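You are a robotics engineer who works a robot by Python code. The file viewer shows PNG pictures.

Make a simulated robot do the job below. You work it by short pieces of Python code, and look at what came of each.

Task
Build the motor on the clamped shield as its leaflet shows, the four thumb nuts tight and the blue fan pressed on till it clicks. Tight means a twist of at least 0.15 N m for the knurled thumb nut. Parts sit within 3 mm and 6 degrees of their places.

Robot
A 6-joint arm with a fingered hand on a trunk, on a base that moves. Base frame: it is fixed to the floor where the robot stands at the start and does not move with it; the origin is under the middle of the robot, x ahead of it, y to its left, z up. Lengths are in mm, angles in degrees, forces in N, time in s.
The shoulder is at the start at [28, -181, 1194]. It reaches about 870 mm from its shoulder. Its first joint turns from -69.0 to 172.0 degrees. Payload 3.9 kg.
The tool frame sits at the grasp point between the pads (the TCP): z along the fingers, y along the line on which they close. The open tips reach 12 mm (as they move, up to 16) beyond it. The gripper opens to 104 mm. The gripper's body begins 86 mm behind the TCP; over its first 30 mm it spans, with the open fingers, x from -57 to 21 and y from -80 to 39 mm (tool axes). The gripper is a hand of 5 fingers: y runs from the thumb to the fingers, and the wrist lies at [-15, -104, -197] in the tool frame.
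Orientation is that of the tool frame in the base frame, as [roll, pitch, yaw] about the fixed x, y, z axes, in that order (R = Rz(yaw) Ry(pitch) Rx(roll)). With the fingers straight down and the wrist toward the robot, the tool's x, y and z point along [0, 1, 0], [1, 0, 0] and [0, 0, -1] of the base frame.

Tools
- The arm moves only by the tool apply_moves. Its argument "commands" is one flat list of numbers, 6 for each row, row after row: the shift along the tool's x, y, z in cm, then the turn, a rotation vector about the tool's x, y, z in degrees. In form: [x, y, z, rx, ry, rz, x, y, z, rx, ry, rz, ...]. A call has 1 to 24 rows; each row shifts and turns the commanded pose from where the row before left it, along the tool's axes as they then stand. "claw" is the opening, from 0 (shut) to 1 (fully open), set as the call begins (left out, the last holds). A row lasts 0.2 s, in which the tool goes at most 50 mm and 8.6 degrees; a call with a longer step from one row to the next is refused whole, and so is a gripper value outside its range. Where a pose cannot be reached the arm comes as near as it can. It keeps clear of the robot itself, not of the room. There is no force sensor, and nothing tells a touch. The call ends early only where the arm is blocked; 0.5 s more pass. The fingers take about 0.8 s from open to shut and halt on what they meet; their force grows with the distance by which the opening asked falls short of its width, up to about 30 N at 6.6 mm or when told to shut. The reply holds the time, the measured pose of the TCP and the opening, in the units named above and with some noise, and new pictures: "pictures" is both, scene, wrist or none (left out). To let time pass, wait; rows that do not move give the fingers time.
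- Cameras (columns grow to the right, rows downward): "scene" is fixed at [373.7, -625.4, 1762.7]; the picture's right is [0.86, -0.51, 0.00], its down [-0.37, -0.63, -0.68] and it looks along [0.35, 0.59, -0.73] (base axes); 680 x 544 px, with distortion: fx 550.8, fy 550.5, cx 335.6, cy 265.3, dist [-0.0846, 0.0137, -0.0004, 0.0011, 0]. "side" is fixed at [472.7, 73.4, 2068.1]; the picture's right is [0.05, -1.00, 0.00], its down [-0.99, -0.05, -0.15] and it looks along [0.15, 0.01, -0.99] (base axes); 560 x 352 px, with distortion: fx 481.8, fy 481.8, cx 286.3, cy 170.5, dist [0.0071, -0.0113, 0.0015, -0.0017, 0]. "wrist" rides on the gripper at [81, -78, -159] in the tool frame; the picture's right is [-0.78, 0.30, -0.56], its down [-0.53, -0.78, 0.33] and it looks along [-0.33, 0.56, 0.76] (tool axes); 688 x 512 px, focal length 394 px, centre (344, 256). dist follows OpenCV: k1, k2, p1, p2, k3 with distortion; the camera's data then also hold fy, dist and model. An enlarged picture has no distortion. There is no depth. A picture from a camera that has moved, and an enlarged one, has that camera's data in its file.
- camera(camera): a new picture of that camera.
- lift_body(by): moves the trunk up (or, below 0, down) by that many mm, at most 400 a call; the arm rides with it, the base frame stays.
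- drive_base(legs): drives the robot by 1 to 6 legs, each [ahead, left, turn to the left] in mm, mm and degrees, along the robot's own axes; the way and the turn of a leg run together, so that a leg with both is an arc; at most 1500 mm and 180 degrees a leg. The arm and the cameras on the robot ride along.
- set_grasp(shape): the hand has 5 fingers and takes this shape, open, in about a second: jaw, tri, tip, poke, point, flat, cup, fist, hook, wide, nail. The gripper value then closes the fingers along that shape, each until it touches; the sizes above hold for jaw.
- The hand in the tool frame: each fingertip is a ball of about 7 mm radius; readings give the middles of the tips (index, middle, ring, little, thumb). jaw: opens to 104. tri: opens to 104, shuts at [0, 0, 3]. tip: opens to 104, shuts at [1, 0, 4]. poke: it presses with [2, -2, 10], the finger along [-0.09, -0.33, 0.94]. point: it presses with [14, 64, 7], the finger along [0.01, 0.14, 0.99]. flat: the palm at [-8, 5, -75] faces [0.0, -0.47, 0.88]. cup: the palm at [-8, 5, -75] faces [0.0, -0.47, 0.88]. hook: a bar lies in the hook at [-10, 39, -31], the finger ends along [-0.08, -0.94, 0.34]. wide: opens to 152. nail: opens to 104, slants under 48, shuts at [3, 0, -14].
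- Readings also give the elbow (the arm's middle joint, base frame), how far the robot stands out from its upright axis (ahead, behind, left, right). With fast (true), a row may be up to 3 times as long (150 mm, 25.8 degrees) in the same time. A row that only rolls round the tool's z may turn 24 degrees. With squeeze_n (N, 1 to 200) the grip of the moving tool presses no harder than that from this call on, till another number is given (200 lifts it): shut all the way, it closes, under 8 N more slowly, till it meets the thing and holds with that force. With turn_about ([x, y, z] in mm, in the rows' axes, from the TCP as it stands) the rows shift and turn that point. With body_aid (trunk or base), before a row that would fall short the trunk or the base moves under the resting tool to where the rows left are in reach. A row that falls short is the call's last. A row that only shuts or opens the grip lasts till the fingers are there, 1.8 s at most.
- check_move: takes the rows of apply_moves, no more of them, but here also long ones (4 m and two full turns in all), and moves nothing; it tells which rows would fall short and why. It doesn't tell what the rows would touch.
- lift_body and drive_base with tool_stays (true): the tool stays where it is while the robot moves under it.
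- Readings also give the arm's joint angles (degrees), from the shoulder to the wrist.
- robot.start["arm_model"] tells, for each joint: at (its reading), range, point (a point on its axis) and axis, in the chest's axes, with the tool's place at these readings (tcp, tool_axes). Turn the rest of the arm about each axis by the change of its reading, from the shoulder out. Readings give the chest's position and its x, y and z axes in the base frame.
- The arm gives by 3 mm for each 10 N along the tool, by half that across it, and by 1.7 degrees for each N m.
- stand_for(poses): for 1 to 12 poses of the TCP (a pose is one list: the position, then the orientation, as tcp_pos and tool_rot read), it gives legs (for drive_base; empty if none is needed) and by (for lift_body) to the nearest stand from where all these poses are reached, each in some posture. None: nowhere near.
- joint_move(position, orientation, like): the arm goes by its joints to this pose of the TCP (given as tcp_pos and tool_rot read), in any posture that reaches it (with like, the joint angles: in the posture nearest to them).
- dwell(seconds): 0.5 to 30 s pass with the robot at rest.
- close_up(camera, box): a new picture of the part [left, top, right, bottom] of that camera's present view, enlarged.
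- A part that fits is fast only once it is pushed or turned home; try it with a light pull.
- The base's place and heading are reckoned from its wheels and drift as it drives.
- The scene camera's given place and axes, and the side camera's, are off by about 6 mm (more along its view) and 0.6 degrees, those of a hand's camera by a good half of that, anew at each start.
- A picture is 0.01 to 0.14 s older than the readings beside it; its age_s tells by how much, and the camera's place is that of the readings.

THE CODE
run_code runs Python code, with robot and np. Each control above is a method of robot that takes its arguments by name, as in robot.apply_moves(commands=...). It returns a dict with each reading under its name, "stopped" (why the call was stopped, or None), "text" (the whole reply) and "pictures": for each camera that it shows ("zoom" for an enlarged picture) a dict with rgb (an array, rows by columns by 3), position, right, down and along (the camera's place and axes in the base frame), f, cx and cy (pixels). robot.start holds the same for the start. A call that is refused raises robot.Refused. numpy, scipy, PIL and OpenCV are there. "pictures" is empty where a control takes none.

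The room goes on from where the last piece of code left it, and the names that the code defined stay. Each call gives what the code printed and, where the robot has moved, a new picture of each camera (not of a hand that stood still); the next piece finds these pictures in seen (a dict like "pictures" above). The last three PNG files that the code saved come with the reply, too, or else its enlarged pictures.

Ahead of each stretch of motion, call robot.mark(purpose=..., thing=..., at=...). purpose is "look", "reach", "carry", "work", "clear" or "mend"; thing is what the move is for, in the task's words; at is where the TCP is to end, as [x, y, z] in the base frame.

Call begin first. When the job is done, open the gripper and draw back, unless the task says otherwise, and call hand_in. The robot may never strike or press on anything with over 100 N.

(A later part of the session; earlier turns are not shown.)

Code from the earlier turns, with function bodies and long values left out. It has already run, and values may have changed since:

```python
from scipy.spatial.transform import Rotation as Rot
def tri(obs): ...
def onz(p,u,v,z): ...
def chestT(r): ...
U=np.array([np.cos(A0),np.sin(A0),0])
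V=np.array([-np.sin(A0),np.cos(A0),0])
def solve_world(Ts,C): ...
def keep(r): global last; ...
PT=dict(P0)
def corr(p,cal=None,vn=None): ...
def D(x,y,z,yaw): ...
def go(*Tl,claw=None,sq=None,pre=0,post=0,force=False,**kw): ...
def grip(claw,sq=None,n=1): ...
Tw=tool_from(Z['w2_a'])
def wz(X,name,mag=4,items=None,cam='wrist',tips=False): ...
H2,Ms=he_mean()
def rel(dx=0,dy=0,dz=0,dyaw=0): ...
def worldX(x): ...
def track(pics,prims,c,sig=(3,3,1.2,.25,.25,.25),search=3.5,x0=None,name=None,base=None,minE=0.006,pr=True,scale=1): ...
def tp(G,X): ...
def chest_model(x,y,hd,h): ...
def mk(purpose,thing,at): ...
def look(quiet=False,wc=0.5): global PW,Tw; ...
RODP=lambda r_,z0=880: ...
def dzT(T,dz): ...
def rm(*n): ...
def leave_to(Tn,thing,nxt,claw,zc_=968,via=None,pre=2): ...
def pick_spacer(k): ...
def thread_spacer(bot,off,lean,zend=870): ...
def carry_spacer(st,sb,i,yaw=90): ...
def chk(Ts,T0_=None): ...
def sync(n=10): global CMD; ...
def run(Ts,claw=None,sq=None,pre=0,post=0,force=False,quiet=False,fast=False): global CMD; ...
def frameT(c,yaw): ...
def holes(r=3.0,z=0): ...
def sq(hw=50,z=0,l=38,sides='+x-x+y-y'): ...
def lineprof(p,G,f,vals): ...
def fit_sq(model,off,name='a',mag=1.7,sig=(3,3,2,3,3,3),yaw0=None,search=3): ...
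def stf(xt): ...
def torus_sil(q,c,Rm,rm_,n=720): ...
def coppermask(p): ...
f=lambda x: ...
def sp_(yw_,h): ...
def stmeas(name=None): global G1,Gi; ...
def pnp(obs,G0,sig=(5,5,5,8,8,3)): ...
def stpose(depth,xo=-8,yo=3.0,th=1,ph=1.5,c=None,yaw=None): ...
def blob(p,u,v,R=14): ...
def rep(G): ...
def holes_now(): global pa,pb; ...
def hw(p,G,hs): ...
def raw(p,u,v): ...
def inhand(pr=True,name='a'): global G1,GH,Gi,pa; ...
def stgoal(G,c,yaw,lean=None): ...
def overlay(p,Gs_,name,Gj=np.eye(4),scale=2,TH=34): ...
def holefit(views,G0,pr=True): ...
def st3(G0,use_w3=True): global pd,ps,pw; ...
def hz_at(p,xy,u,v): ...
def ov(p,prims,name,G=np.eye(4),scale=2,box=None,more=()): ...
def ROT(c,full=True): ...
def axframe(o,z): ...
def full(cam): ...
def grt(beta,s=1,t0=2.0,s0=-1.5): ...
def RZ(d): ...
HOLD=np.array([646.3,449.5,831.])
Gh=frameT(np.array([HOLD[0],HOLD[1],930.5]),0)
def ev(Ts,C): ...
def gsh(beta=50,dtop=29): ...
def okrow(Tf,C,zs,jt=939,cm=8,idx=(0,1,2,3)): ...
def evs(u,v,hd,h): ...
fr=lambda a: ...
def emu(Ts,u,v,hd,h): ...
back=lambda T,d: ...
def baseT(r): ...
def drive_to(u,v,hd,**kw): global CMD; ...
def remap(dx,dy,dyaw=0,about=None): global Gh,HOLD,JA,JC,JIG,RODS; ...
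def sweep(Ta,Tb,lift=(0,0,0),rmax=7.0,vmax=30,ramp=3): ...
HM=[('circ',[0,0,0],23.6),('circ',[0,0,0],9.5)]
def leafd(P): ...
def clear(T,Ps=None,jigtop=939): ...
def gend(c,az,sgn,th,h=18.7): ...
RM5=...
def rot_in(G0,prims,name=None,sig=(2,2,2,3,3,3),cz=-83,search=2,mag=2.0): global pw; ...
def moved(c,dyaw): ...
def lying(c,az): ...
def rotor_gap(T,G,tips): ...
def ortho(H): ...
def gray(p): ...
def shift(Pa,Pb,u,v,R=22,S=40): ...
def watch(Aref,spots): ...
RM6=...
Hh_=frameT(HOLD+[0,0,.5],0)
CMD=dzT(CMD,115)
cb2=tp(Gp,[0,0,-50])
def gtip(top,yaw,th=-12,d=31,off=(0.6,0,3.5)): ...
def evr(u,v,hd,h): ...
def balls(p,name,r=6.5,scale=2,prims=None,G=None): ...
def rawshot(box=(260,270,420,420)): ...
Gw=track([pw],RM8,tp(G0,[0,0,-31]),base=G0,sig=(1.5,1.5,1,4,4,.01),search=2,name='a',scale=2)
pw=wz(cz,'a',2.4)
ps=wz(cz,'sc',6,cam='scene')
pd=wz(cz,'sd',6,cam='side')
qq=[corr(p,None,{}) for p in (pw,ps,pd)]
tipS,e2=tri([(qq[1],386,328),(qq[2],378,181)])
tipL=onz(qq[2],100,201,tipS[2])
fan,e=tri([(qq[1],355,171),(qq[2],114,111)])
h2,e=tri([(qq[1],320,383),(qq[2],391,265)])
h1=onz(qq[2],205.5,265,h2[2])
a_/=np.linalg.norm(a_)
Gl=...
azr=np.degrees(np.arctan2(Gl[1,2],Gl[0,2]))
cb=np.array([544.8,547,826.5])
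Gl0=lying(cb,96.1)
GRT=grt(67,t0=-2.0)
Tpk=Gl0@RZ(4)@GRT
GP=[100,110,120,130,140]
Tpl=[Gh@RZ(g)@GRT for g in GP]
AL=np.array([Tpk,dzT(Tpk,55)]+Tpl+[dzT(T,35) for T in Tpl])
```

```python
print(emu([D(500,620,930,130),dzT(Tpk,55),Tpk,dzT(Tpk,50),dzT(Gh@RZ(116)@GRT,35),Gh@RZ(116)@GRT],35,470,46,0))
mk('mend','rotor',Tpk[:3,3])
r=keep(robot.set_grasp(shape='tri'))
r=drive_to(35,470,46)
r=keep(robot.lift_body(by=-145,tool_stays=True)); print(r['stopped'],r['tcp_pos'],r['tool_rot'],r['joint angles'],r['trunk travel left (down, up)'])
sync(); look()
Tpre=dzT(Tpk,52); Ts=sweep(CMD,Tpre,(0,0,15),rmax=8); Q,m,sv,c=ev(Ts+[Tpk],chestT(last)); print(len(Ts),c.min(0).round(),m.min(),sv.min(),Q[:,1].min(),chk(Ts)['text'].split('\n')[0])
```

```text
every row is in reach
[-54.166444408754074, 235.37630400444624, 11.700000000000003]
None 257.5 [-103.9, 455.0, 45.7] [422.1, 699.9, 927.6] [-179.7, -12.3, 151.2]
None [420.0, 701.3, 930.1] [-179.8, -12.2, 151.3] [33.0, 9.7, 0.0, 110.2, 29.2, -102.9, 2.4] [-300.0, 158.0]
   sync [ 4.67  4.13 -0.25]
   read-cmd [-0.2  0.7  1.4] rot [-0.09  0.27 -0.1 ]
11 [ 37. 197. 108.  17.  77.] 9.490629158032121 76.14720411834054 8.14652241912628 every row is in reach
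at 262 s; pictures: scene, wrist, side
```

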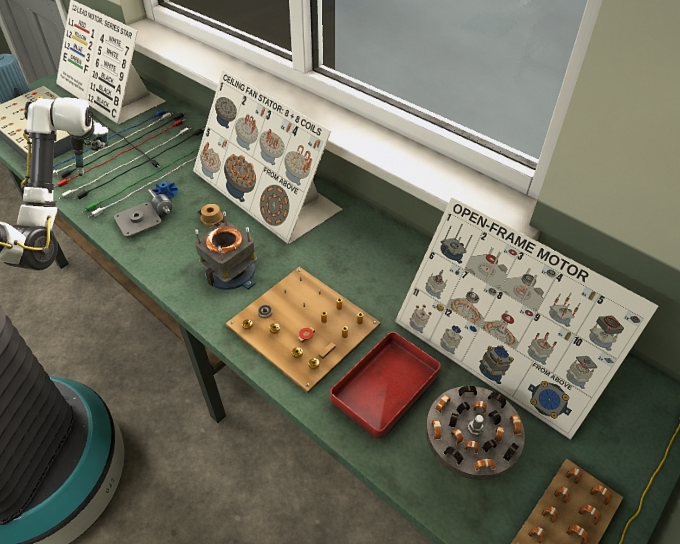

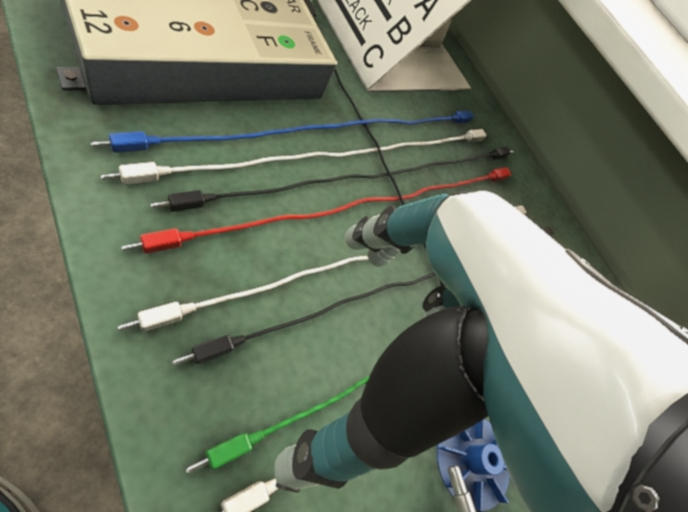

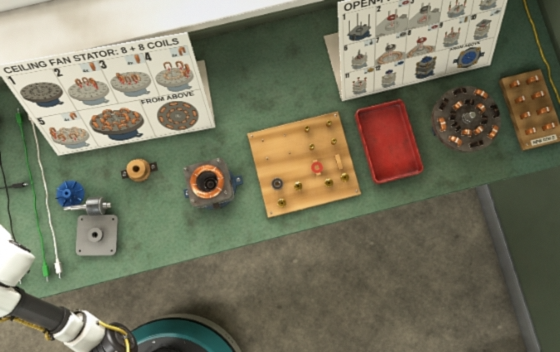

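```python
look()
wz(cb,'a',mag=4,cam='scene'); wz(cb,'b',mag=4,cam='side')
```

```text
   read-cmd [-0.2  0.7  1.2] rot [-0.09  0.28 -0.1 ]
at 265 s; pictures: a.png, b.png
```

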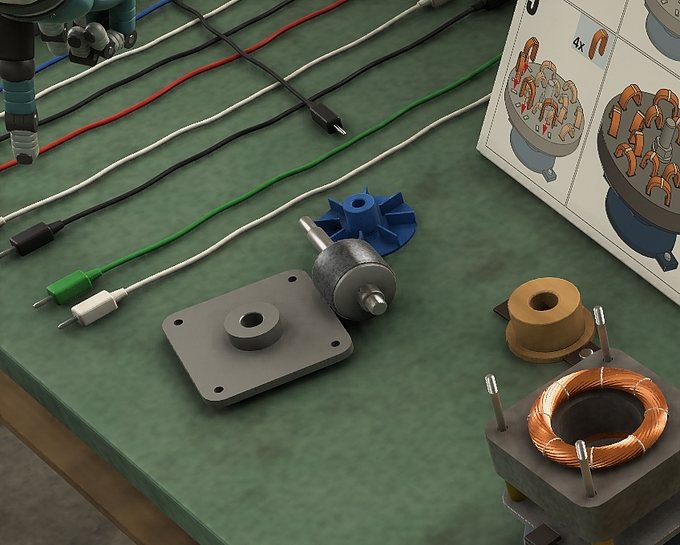

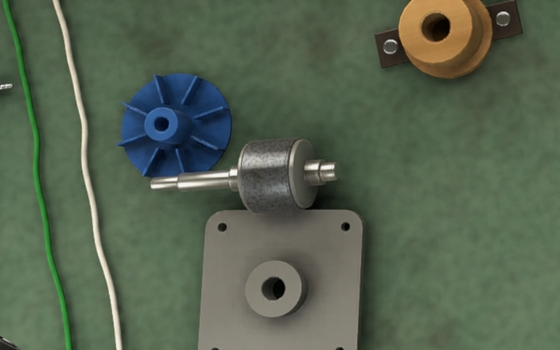

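```python
mk('mend','rotor',Tpk[:3,3])
r=run(Ts,claw=0.6)
look()
pw=wz(cb,'a',2.2,tips=True)
Gl=track([pw],RM5,cb,base=Gl0,sig=(8,8,.7,.5,.5,3),search=10,name='b',scale=2)
c2=tp(Gl,[0,0,-83]); print(c2,c2-cb,np.degrees(np.arctan2(Gl[1,2],Gl[0,2])),Gl[2,2])
print(r['fingertips'])
```

```text
t 267.4 n 11 pos [543.8, 549.9, 876.5] rot [-175.3, 23.2, 97.8] w 63.7 dev [-0.5 -0.1 -0. ] m 9 sv 76
   read-cmd [-1.2 -0.1 -0.8] rot [-0.33  0.29 -0.17]
   fit [ 2.92 -2.24  1.09  0.17  0.02  0.43] sd [0.17 0.23 0.32 0.22 0.5  0.13] pts 193 / 424 mad 0.172
[547.72 544.76 827.59] [ 2.92 -2.24  1.09] 96.53155656573783 0.0029932002675719886
[[8.7, 37.5, 4.4], [-9.7, 37.7, 4.4], [-25.1, -7.3, -54.8], [-35.9, -8.2, -61.7], [0.0, -39.4, 2.4]]
at 267 s; pictures: scene, wrist, side, a.png, b.png
```

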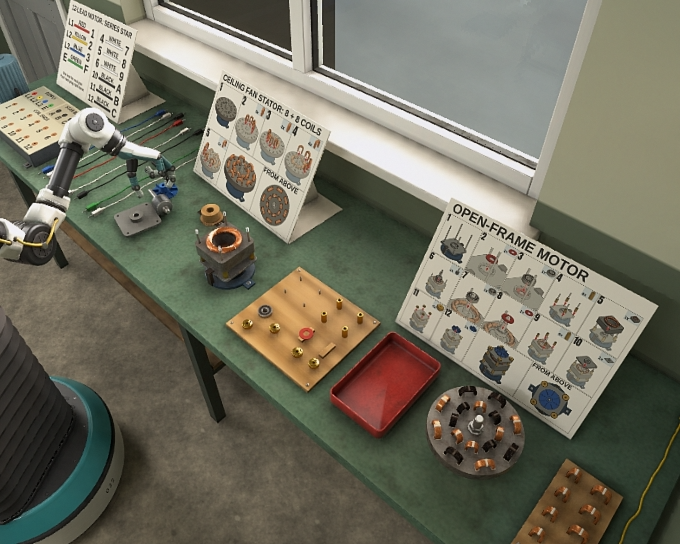

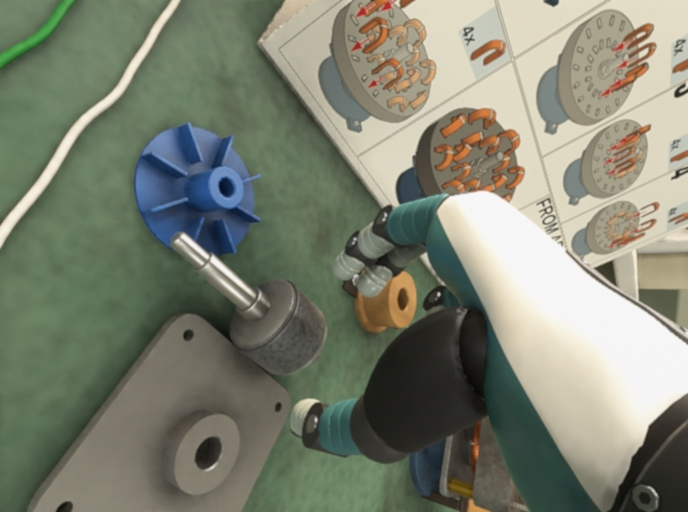

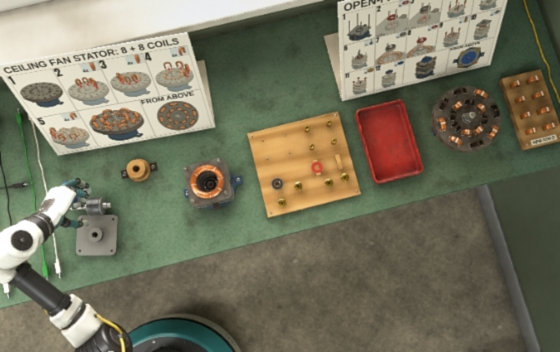

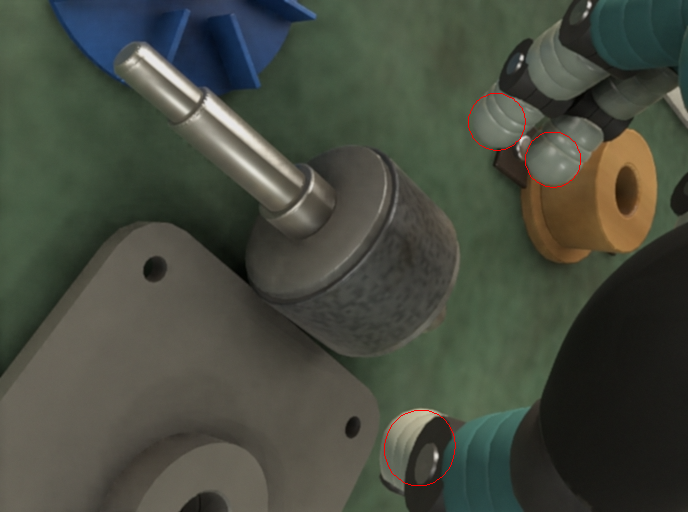

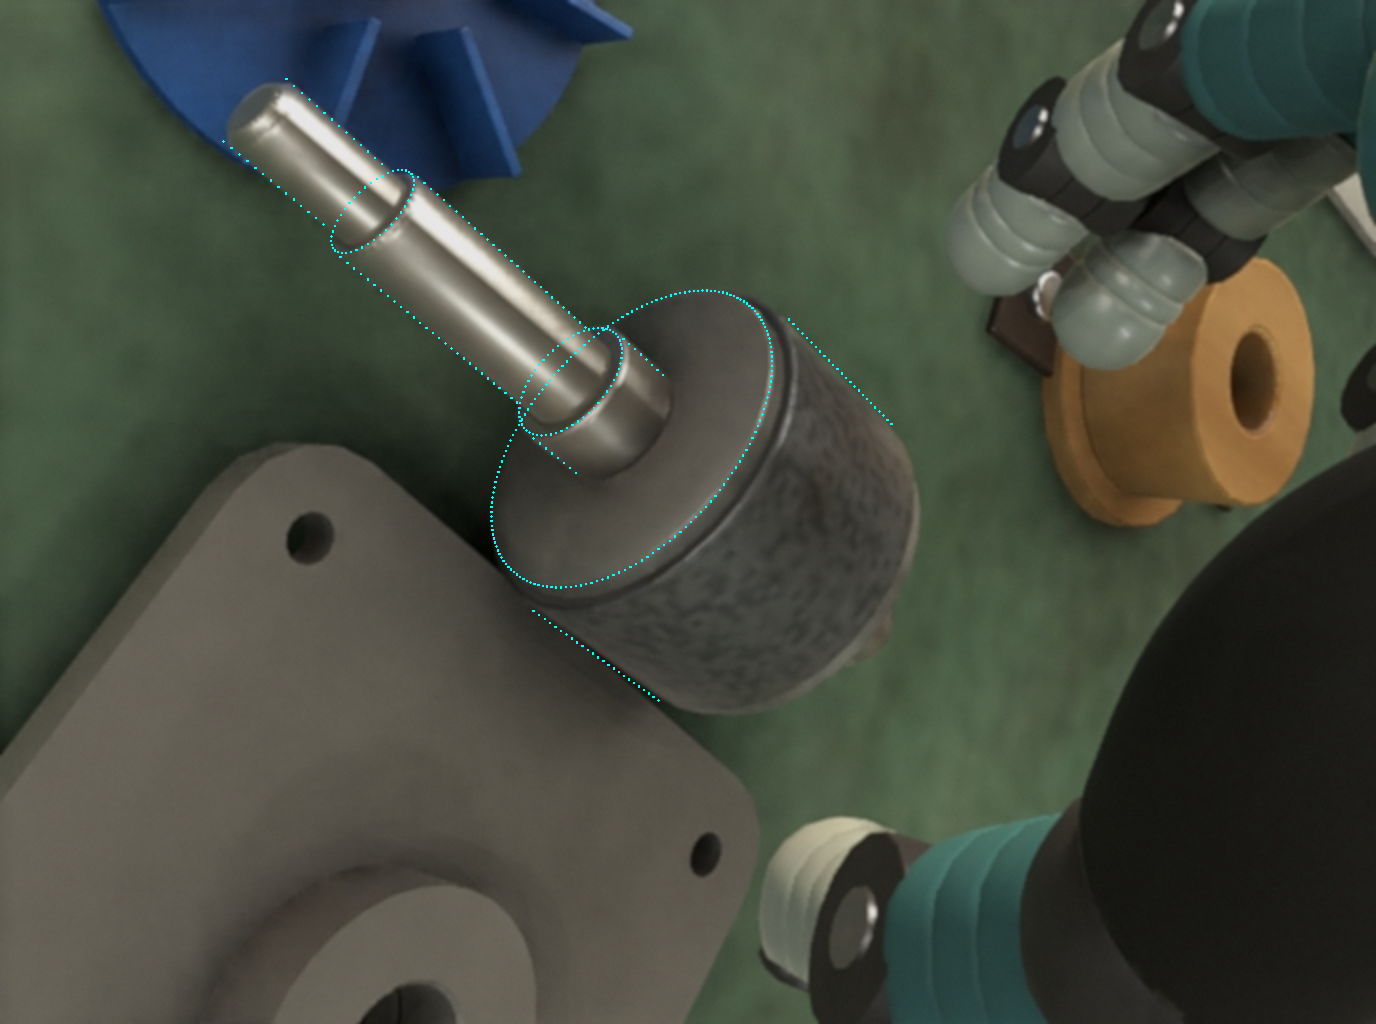

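```python
Gl=track([pw],RM5,cb,base=Gl0,sig=(8,8,.15,.2,.2,3),search=10)
c2=tp(Gl,[0,0,-83]); print(c2,c2-cb)
dd=c2-cb; remap(dd[0],dd[1])
az=np.degrees(np.arctan2(Gl[1,2],Gl[0,2])); Gl1=lying([c2[0],c2[1],826.5],az)
Tpk=Gl1@RZ(4)@GRT
ft=np.array(last['fingertips']); print((ft@Tpk[:3,:3].T+Tpk[:3,3]).round(1))
for dz in (30,20,10,0): print(dz,rotor_gap(dzT(Tpk,dz),Gl1,ft[[0,1,4]]).round(1))
r=go(dzT(Tpk,25),Tpk,blend=10,vmax=20,acc=10,vend=6)
look(); pw=wz(worldX([8,0,8]),'a',2.0,tips=True); wz(c2,'b',6,cam='scene')
G=track([pw],RM5,c2,base=Gl1,sig=(3,3,1,1,1,3),search=3); H=np.linalg.inv(Tw)@G; print(tp(H,[0,0,-83]),H[:3,2])
```

```text
fit [ 3.39 -2.94  0.11  0.11  0.01  0.4 ] sd [0.11 0.13 0.14 0.15 0.2  0.12] pts 171 / 424 mad 0.204
[548.19 544.06 826.61] [ 3.39 -2.94  0.11]
[[583.7 557.5 814.5]
 [586.3 540.7 821.6]
 [544.8 545.  885.1]
 [545.5 537.8 895.7]
 [508.6 541.6 825. ]]
30 9.9
20 6.6
10 5.8
0 6.8
t 268.8 n 5 pos [546.9, 546.9, 824.3] rot [-175.2, 23.3, 98.3] w 63.7 dev [-0.8 -0.1 -0.2] m 18 sv 105
   read-cmd [-1.1  0.2  0.3] rot [-0.37  0.36 -0.04]
   fit [-0.    0.73  1.19  0.08  0.01  0.11] sd [0.16 0.21 0.23 0.22 0.99 0.13] pts 234 / 424 mad 0.137
[-3.48  0.5  -1.86] [ 0.92 -0.   -0.4 ]
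at 269 s; pictures: scene, wrist, side, a.png, b.png
```

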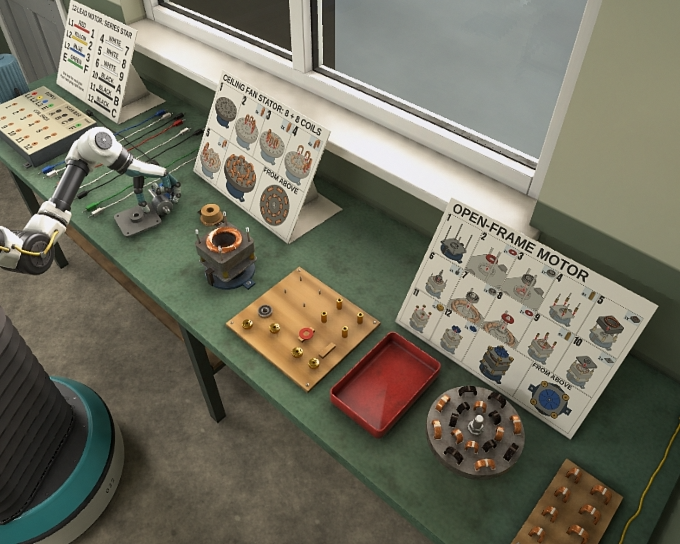

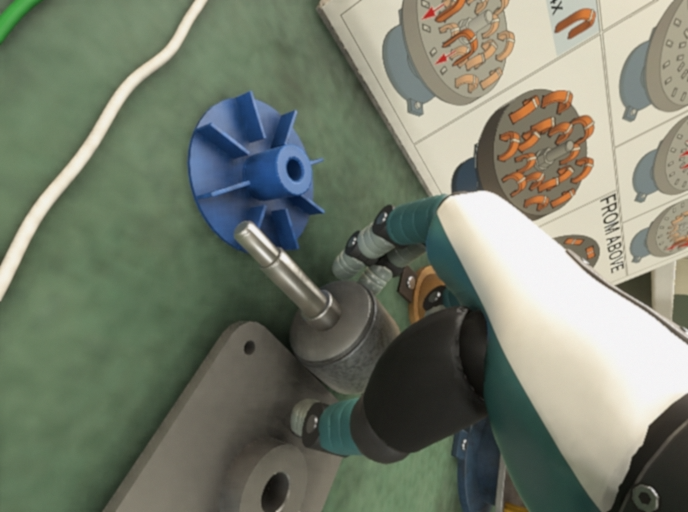

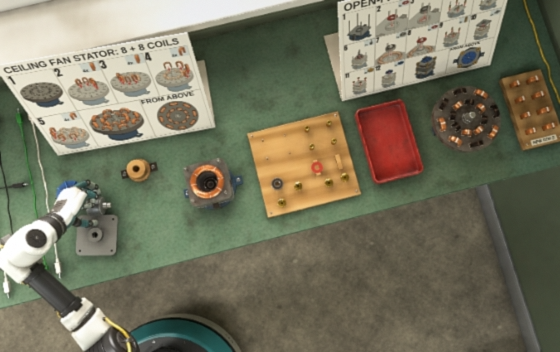

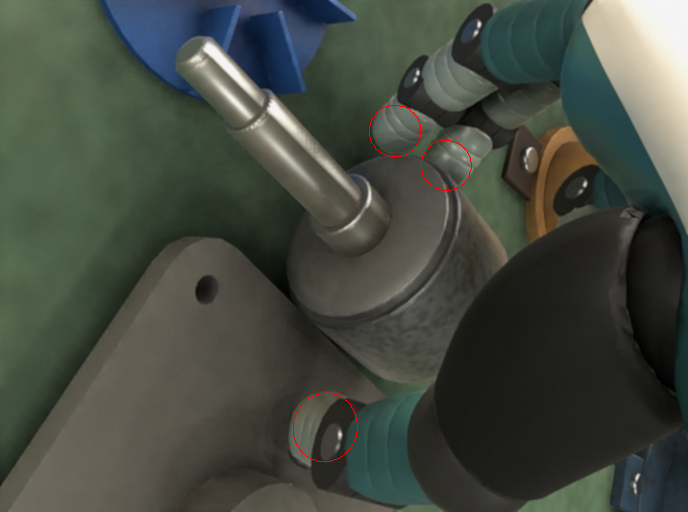

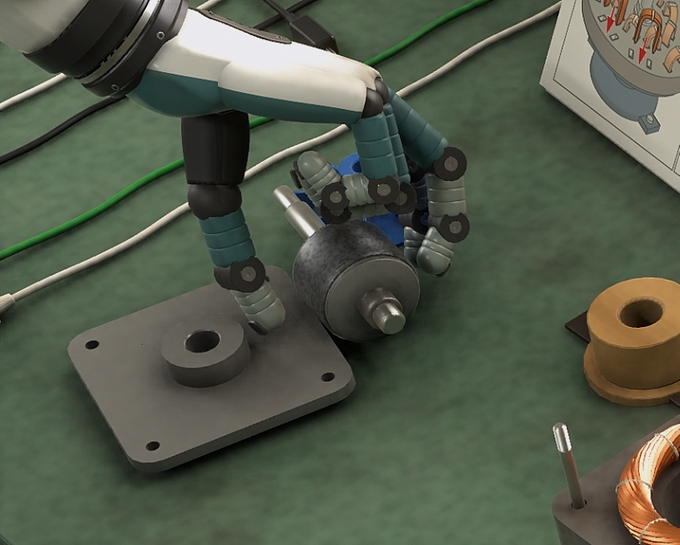

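```python
r=grip(0,200)
mk('mend','rotor',[HOLD[0],HOLD[1],850])
r=go(rel(0,0,8),vmax=8,acc=4); print(r['fingertips'])
G,GHr=rot_in(dzT(G,8),RM5,name='b')
wz(c2,'c',6,cam='scene')
Tov=dzT(Gh@RZ(116)@np.linalg.inv(ortho(GHr)),33); print(Tov.round(2)); print(Rot.from_matrix(Tov[:3,:3]@CMD[:3,:3].T).magnitude()*57.3)
```

```text
t 270.8 n 1 pos [546.8, 547.0, 824.0] rot [-175.2, 23.3, 98.3] w 37.2 dev [-0.9 -0.  -0.5] m 24 sv 105
   tips [[9.5, 28.7, 4.0], [-9.4, 29.9, 3.4], [0.1, -25.2, 2.5]]
t 271.9 n 3 pos [547.0, 547.7, 831.2] rot [-175.1, 23.3, 98.4] w 36.3 dev [-0.7  0.7 -1.3] m 23 sv 105
[[9.5, 28.7, 4.0], [-9.4, 29.9, 3.4], [-24.8, -4.9, -65.3], [-37.2, -5.9, -69.9], [0.7, -25.4, 3.3]]
Traceback (most recent call last):
  File "code147", line 8, in rot_in
    G=track([pw],prims,c,base=G0,sig=sig,search=search,name=name,scale=2,pr=False); H=np.linalg.inv(Tw)@G
  File "code52", line 65, in track
    sol=least_squares(fun,x); x=sol.x
  File "code52", line 64, in fun
    e=res(x); return np.r_[np.sign(e)*np.sqrt(0.36*np.log1p(e*e/0.36)),x/sig]
  File "code52", line 62, in res
    return np.concatenate(out)
           ~~~~~~~~~~~~~~^^^^^
ValueError: need at least one array to concatenate
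at 272 s; pictures: scene, wrist, side, a.png
```

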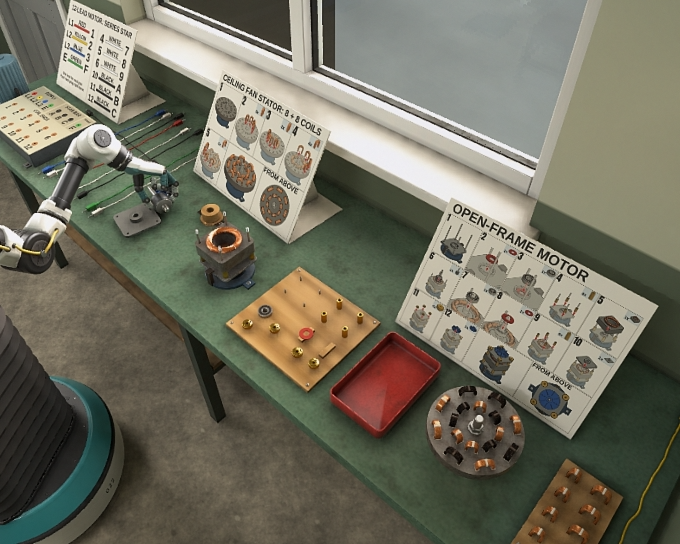

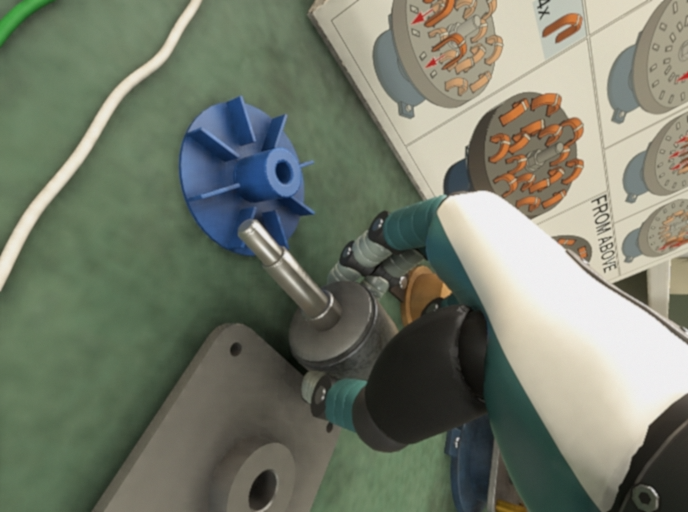

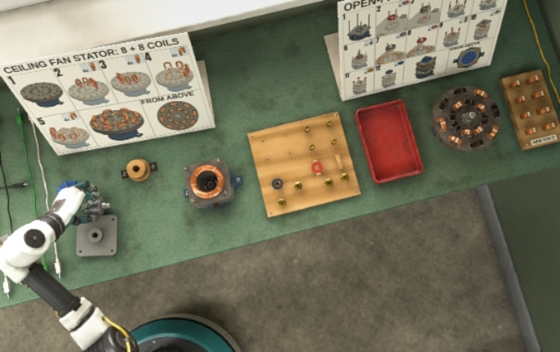

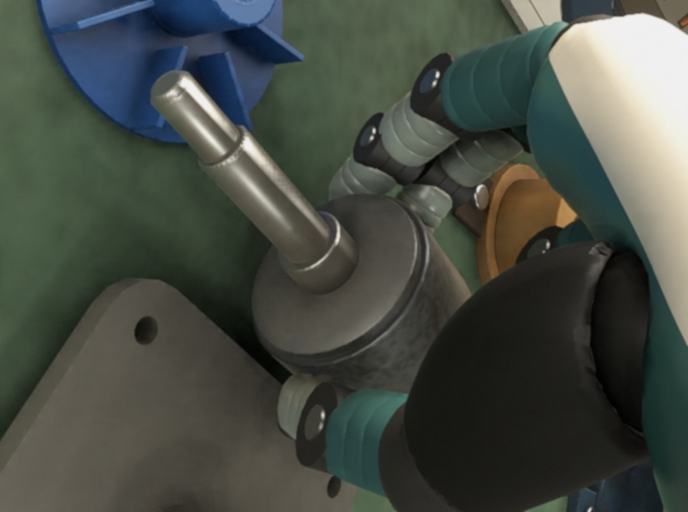

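```python
print(G.round(2)); print(Tw.round(2))
G0=Tw@H
print(G0.round(2))
try:
    G,GHr=rot_in(G0,RM5,name='b')
except Exception as e: print(e)
wz(c2,'c',6,cam='scene')
```

```text
[[ -0.99   0.    -0.12 538.63]
 [ -0.12  -0.     0.99 627.23]
 [  0.     1.     0.   827.8 ]
 [  0.     0.     0.     1.  ]]
[[  0.77   0.36  -0.53 515.11]
 [  0.64  -0.34   0.69 591.06]
 [  0.07  -0.87  -0.49 874.51]
 [  0.     0.     0.     1.  ]]
[[ -0.37   0.15   0.92 589.57]
 [  0.4   -0.86   0.31 612.99]
 [  0.84   0.49   0.26 896.24]
 [  0.     0.     0.     1.  ]]
   centre in tool [-5.1 -0.1 -1. ] axis [ 0.92 -0.   -0.4 ] world [511.7 587.2 874.7]
at 272 s; pictures: a.png, b.png, c.png
```

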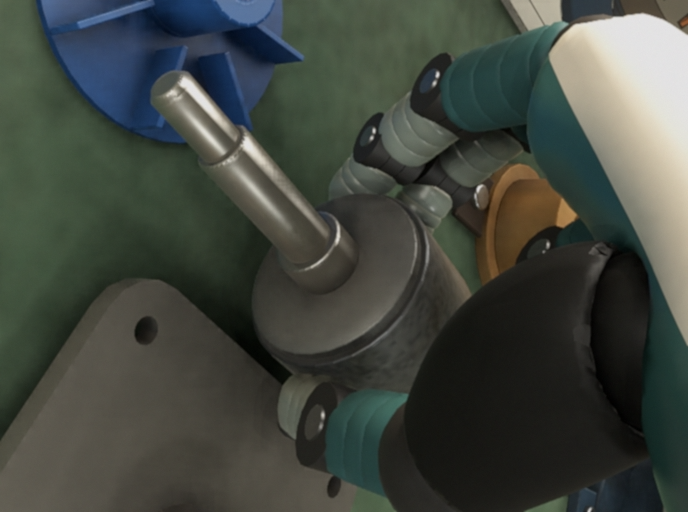

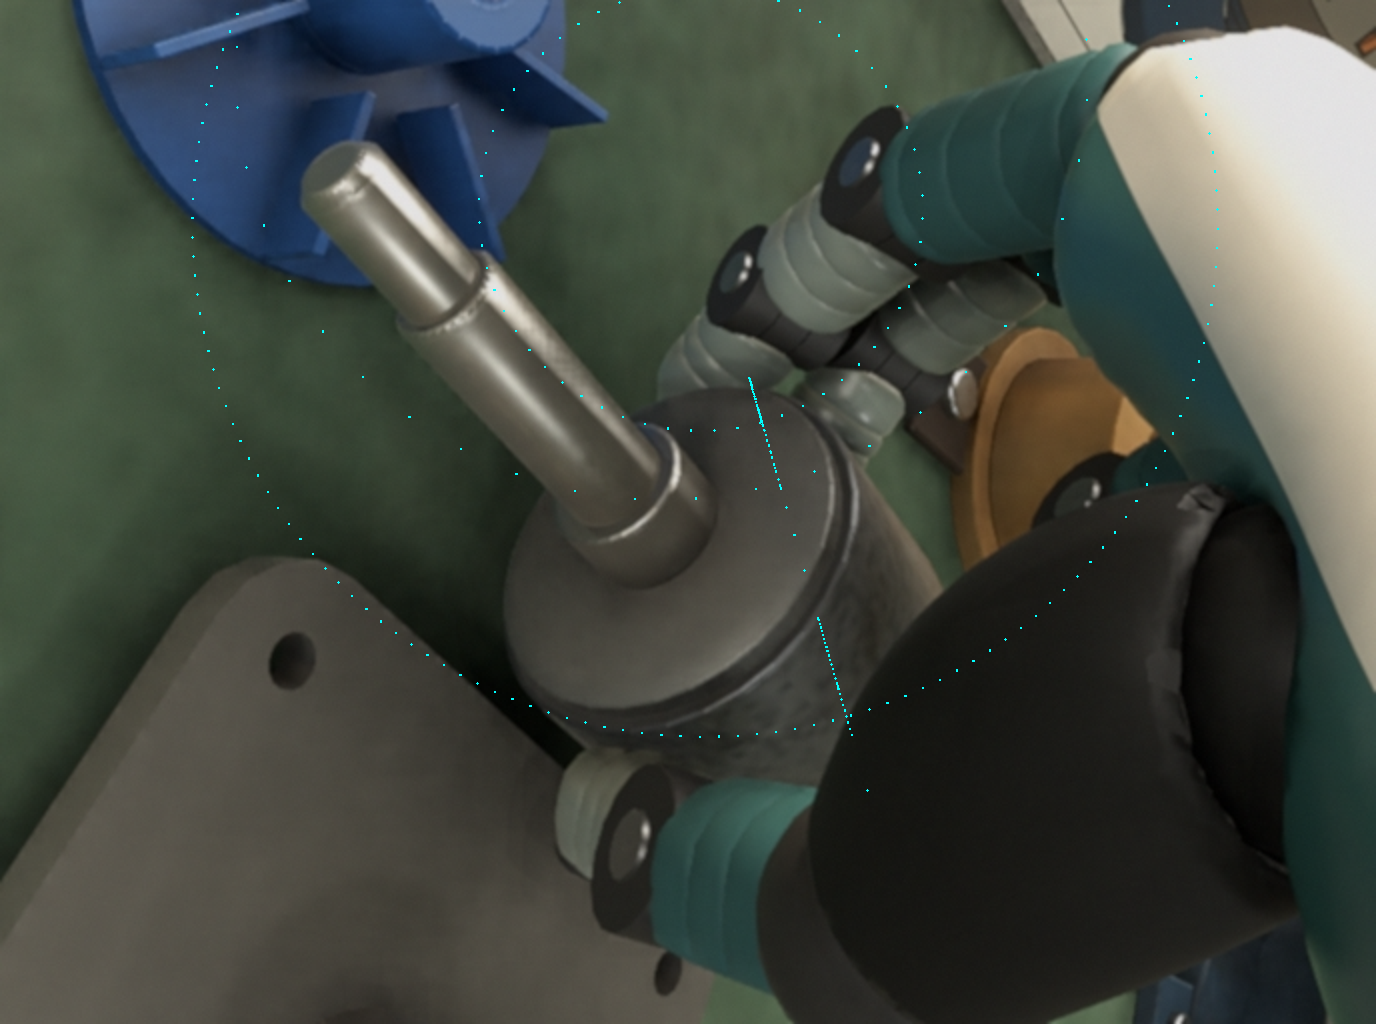

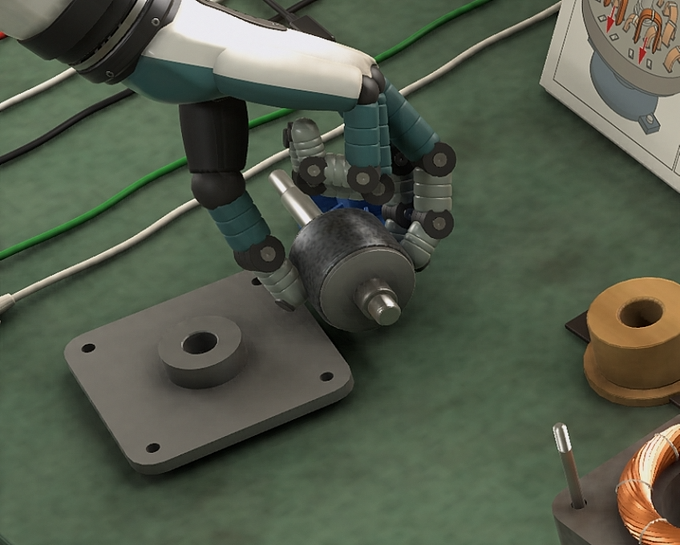

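```python
import types
def gl(f): 
    out=set()
    def rec(c):
        out.update(c.co_names)
        for k in c.co_consts:
            if isinstance(k,types.CodeType): rec(k)
    rec(f.__code__); return out
used=set()
for n,f in list(globals().items()):
    if isinstance(f,types.FunctionType): used|={x for x in gl(f) if x in globals() and not callable(globals()[x]) and not isinstance(globals()[x],types.ModuleType)}
print(sorted(used))
```

```text
['AL2', 'ALL', 'C0', 'C1', 'CAL', 'CMD', 'Cfix', 'DIST', 'G1', 'GH', 'GP', 'GQf', 'GW', 'GX', 'GY', 'GZ', 'Gh', 'Gi', 'Gs', 'Gw', 'H', 'HE', 'HOLD', 'HS', 'IDX', 'JA', 'JC', 'JIG', 'KD', 'KEYF', 'Ks', 'LEVEL', 'LOG', 'OBS', 'PLUMB', 'PT', 'PW', 'RODS', 'RZ0', 'Ru', 'S2', 'SO', 'STM', 'T', 'T0', 'TG2', 'THK', 'TOOLOBS', 'Tw', 'U', 'V', 'VN', 'YW', 'YY', 'Z', 'ZP', 'ZR', 'at', 'axn', 'axs', 'bias', 'boff', 'cs', 'gw', 'last', 'pa', 'pb', 'pd', 'pre', 'ps', 'pts', 'pw', 'r_', 'rng', 'robot', 'rs', 's', 'sets', 'x', 'yw']
at 272 s; pictures: none, as the robot has not moved
```

```python
import linecache,re
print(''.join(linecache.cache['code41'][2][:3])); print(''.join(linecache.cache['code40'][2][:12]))
print(H2.round(3))
Hin=H.copy()
H=np.eye(4); H[:3,3]=[81.4,-78.5,-159.4]; H[:3,:3]=H2[:3,:3]; HEYE=H.copy()
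look()
G,GHr=rot_in(Tw@Hin,RM5,name='b')
```

```text
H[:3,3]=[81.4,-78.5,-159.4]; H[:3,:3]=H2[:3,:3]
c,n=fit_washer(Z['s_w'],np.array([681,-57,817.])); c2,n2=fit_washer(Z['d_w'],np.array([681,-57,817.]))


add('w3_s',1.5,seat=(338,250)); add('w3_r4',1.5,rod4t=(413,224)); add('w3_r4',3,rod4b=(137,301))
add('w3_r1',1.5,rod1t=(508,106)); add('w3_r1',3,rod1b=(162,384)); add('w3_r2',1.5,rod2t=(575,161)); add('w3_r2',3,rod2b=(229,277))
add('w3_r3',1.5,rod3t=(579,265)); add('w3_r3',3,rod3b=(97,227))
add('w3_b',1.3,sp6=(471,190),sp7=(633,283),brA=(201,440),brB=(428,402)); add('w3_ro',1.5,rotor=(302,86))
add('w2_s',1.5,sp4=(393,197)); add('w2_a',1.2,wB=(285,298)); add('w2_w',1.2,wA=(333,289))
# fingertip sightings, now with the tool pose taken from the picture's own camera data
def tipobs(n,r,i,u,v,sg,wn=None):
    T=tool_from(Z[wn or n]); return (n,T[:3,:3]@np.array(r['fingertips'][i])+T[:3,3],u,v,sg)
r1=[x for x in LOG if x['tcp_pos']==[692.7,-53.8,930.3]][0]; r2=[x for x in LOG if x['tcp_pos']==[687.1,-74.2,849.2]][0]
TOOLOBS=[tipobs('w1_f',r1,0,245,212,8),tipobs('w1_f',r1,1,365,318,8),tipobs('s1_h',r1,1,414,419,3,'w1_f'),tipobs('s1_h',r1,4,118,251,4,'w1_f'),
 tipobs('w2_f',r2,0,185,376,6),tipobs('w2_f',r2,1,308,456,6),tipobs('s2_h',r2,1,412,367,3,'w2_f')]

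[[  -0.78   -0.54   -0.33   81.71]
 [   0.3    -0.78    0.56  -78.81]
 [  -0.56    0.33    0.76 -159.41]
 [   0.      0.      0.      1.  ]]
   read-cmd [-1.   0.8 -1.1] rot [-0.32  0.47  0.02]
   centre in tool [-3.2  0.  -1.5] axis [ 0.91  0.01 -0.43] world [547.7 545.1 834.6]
at 272 s; pictures: a.png, b.png
```

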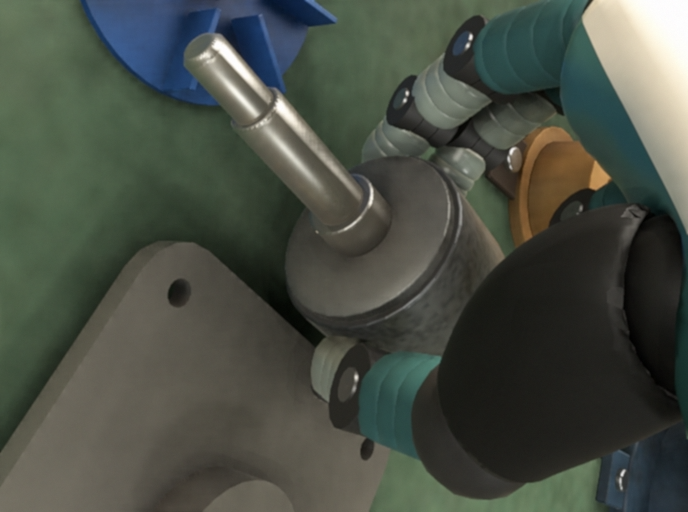

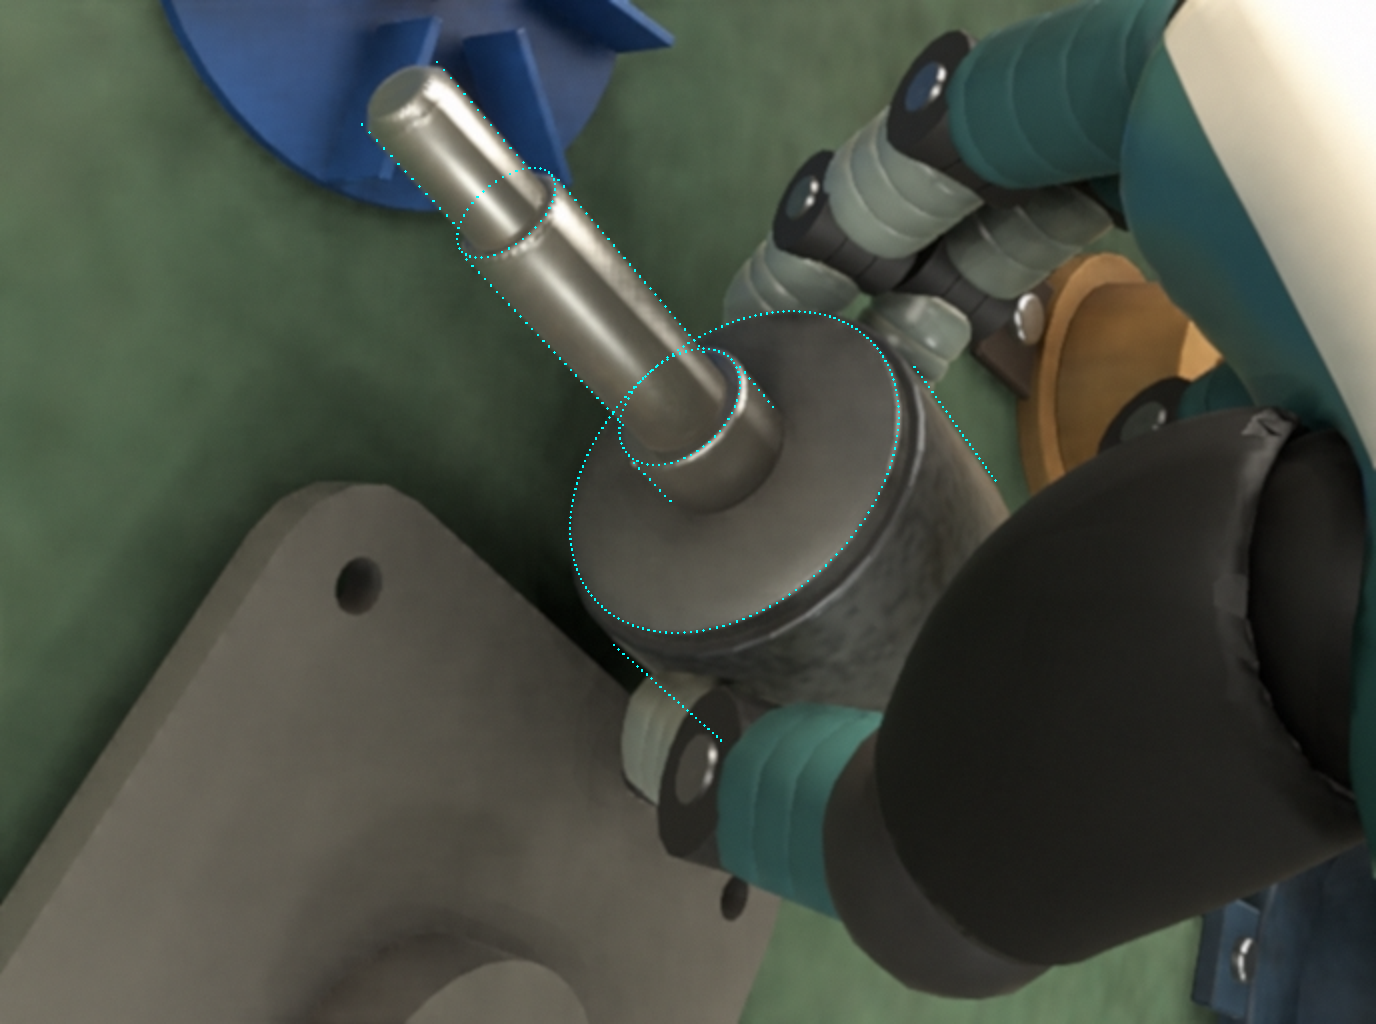

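```python
GHr=ortho(GHr); print(tp(GHr,[0,0,-83]),GHr[:3,2])
Tov=dzT(Gh@RZ(116)@np.linalg.inv(GHr),33)
Ts=sweep(CMD,Tov,(-4,0,24),rmax=5); Q,m,sv,c=ev(Ts+[dzT(Tov,-33)],chestT(last)); print(len(Ts),c.min(0).round(),m.min(),sv.min())
fanc=PT['fan']
for T_ in Ts[::2]:
    G_=T_@GHr; print(T_[:3,3].round(0),'tip gap',leafd(G_[:3,3]).round(0),'short end',(tp(G_,[0,0,-122])-HOLD).round(0),'z',tp(G_,[0,0,-122])[2].round(0),'long end-fan',(G_[:3,3]-fanc).round(0))
print(chk(Ts[:24])['text'].split('\n')[0])
```

```text
[-3.2   0.03 -1.5 ] [ 0.9   0.01 -0.43]
25 [  8.  57. 106.  26.   6.] 17.85344013166403 75.86471786863694
[549. 546. 834.] tip gap [146.] short end [-96.  57.   4.] z 835.0 long end-fan [-37.   3.  15.]
[554. 540. 843.] tip gap [146.] short end [-93.  51.   9.] z 840.0 long end-fan [-27.  -4.  31.]
[563. 531. 854.] tip gap [145.] short end [-88.  43.  15.] z 846.0 long end-fan [-13. -15.  52.]
[571. 522. 864.] tip gap [145.] short end [-82.  35.  19.] z 850.0 long end-fan [  0. -28.  71.]
[580. 513. 871.] tip gap [145.] short end [-76.  29.  22.] z 853.0 long end-fan [ 12. -42.  89.]
[588. 505. 878.] tip gap [146.] short end [-68.  24.  24.] z 855.0 long end-fan [ 23. -58. 104.]
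[598. 496. 883.] tip gap [146.] short end [-60.  19.  24.] z 855.0 long end-fan [ 33. -75. 117.]
[607. 487. 886.] tip gap [147.] short end [-51.  15.  23.] z 854.0 long end-fan [ 42. -93. 127.]
[617. 478. 888.] tip gap [147.] short end [-41.  11.  21.] z 852.0 long end-fan [  50. -112.  135.]
[626. 470. 888.] tip gap [147.] short end [-30.   8.  19.] z 850.0 long end-fan [  57. -131.  139.]
[637. 461. 887.] tip gap [146.] short end [-18.   4.  16.] z 847.0 long end-fan [  63. -150.  141.]
[646. 453. 884.] tip gap [144.] short end [-5.  1. 12.] z 843.0 long end-fan [  68. -168.  139.]
[651. 449. 883.] tip gap [144.] short end [ 0.  0. 10.] z 842.0 long end-fan [  69. -175.  138.]
every row is in reach
at 272 s; pictures: scene, wrist, side
```

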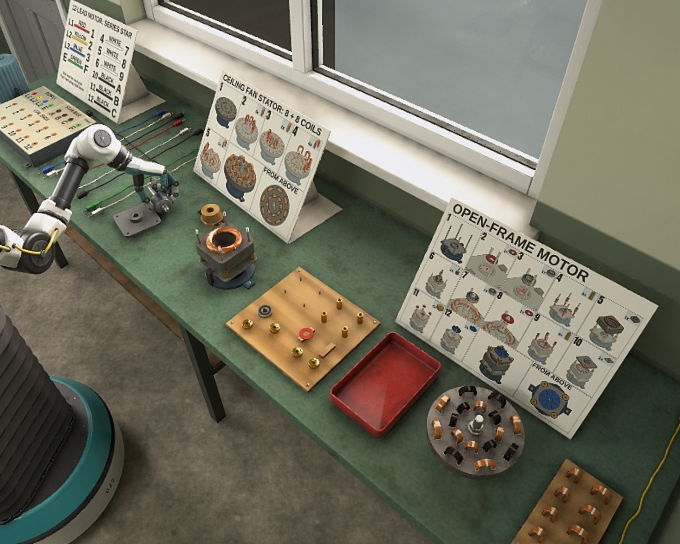

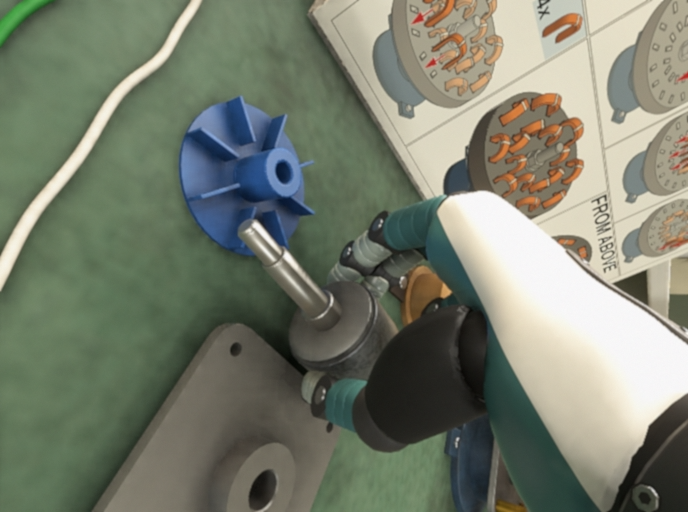

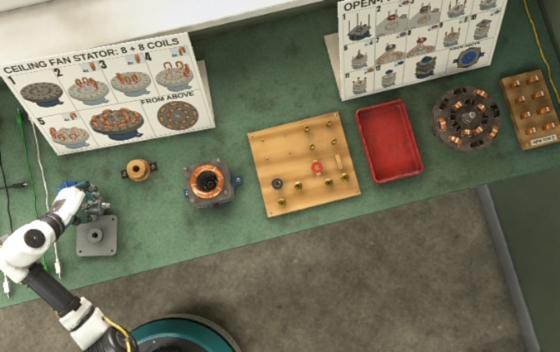

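```python
A1=rawshot('x')
Ts=sweep(CMD,Tov,(-4,0,24),rmax=5.4); print(len(Ts))
r=run(Ts); print(r['fingertips'])
look(); Gw,GH2=rot_in(Tw@GHr,RM5,'a')
Hh_=frameT(HOLD+[0,0,.5],0); cb2=tp(Gw,[0,0,-75])
ps=wz(cb2,'sc',6,cam='scene'); pd=wz(cb2,'sd',6,cam='side')
for p,nm in ((ps,'sc'),(pd,'sd')): ov(p,RM6,nm,Gw,more=[(HM,Hh_,'yellow')])
print('short end',tp(Gw,[0,0,-122])-HOLD,'lean',np.degrees(Gw[:2,2]))
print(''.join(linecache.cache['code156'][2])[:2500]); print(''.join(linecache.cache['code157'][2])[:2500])
```

```text
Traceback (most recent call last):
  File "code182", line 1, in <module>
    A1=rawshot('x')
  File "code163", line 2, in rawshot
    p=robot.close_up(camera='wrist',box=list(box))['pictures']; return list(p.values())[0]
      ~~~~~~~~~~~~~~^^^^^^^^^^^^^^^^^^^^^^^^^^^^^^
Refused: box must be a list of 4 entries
at 272 s; pictures: none, as the robot has not moved
```

```python
Ts=sweep(CMD,Tov,(-4,0,24),rmax=5.4); print(len(Ts))
r=run(Ts); print(r['fingertips'])
look(); Gw,GH2=rot_in(Tw@GHr,RM5,'a')
Hh_=frameT(HOLD+[0,0,.5],0); cb2=tp(Gw,[0,0,-75])
ps=wz(cb2,'sc',6,cam='scene'); pd=wz(cb2,'sd',6,cam='side')
for p,nm in ((ps,'sc'),(pd,'sd')): ov(p,RM6,nm,Gw,more=[(HM,Hh_,'yellow')])
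print('short end',tp(Gw,[0,0,-122])-HOLD,'lean',np.degrees(Gw[:2,2]))
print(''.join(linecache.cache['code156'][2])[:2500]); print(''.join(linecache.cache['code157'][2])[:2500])
```

```text
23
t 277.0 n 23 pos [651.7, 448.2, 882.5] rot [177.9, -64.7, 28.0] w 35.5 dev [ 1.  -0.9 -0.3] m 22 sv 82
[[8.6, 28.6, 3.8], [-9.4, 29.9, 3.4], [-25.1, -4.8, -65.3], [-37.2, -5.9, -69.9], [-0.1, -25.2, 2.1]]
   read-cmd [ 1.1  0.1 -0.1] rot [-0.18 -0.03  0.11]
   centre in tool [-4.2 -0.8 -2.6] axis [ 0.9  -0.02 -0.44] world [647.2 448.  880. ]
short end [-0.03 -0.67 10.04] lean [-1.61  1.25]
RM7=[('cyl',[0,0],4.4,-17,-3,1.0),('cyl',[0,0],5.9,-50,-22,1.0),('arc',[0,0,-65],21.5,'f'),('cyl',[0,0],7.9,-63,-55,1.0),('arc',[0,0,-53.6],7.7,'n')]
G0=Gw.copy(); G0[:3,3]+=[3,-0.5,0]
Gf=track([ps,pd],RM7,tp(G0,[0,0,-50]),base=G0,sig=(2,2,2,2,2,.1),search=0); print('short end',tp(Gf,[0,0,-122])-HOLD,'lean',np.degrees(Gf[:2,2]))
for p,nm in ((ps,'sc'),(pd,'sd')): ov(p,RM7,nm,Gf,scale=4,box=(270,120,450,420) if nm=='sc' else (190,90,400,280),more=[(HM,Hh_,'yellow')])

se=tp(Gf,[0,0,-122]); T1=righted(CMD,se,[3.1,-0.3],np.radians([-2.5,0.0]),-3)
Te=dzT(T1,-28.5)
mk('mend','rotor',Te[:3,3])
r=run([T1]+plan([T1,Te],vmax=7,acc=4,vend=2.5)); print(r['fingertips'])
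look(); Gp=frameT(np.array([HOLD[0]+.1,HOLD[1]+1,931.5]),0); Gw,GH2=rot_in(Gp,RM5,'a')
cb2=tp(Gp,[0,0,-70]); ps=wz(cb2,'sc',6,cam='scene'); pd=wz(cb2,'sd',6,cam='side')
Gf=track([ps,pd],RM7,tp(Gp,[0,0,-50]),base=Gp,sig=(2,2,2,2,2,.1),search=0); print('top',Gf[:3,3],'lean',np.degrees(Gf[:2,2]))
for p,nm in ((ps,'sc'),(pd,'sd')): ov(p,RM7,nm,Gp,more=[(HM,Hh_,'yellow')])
at 277 s; pictures: scene, wrist, side, a.png, sc.png, sd.png
```

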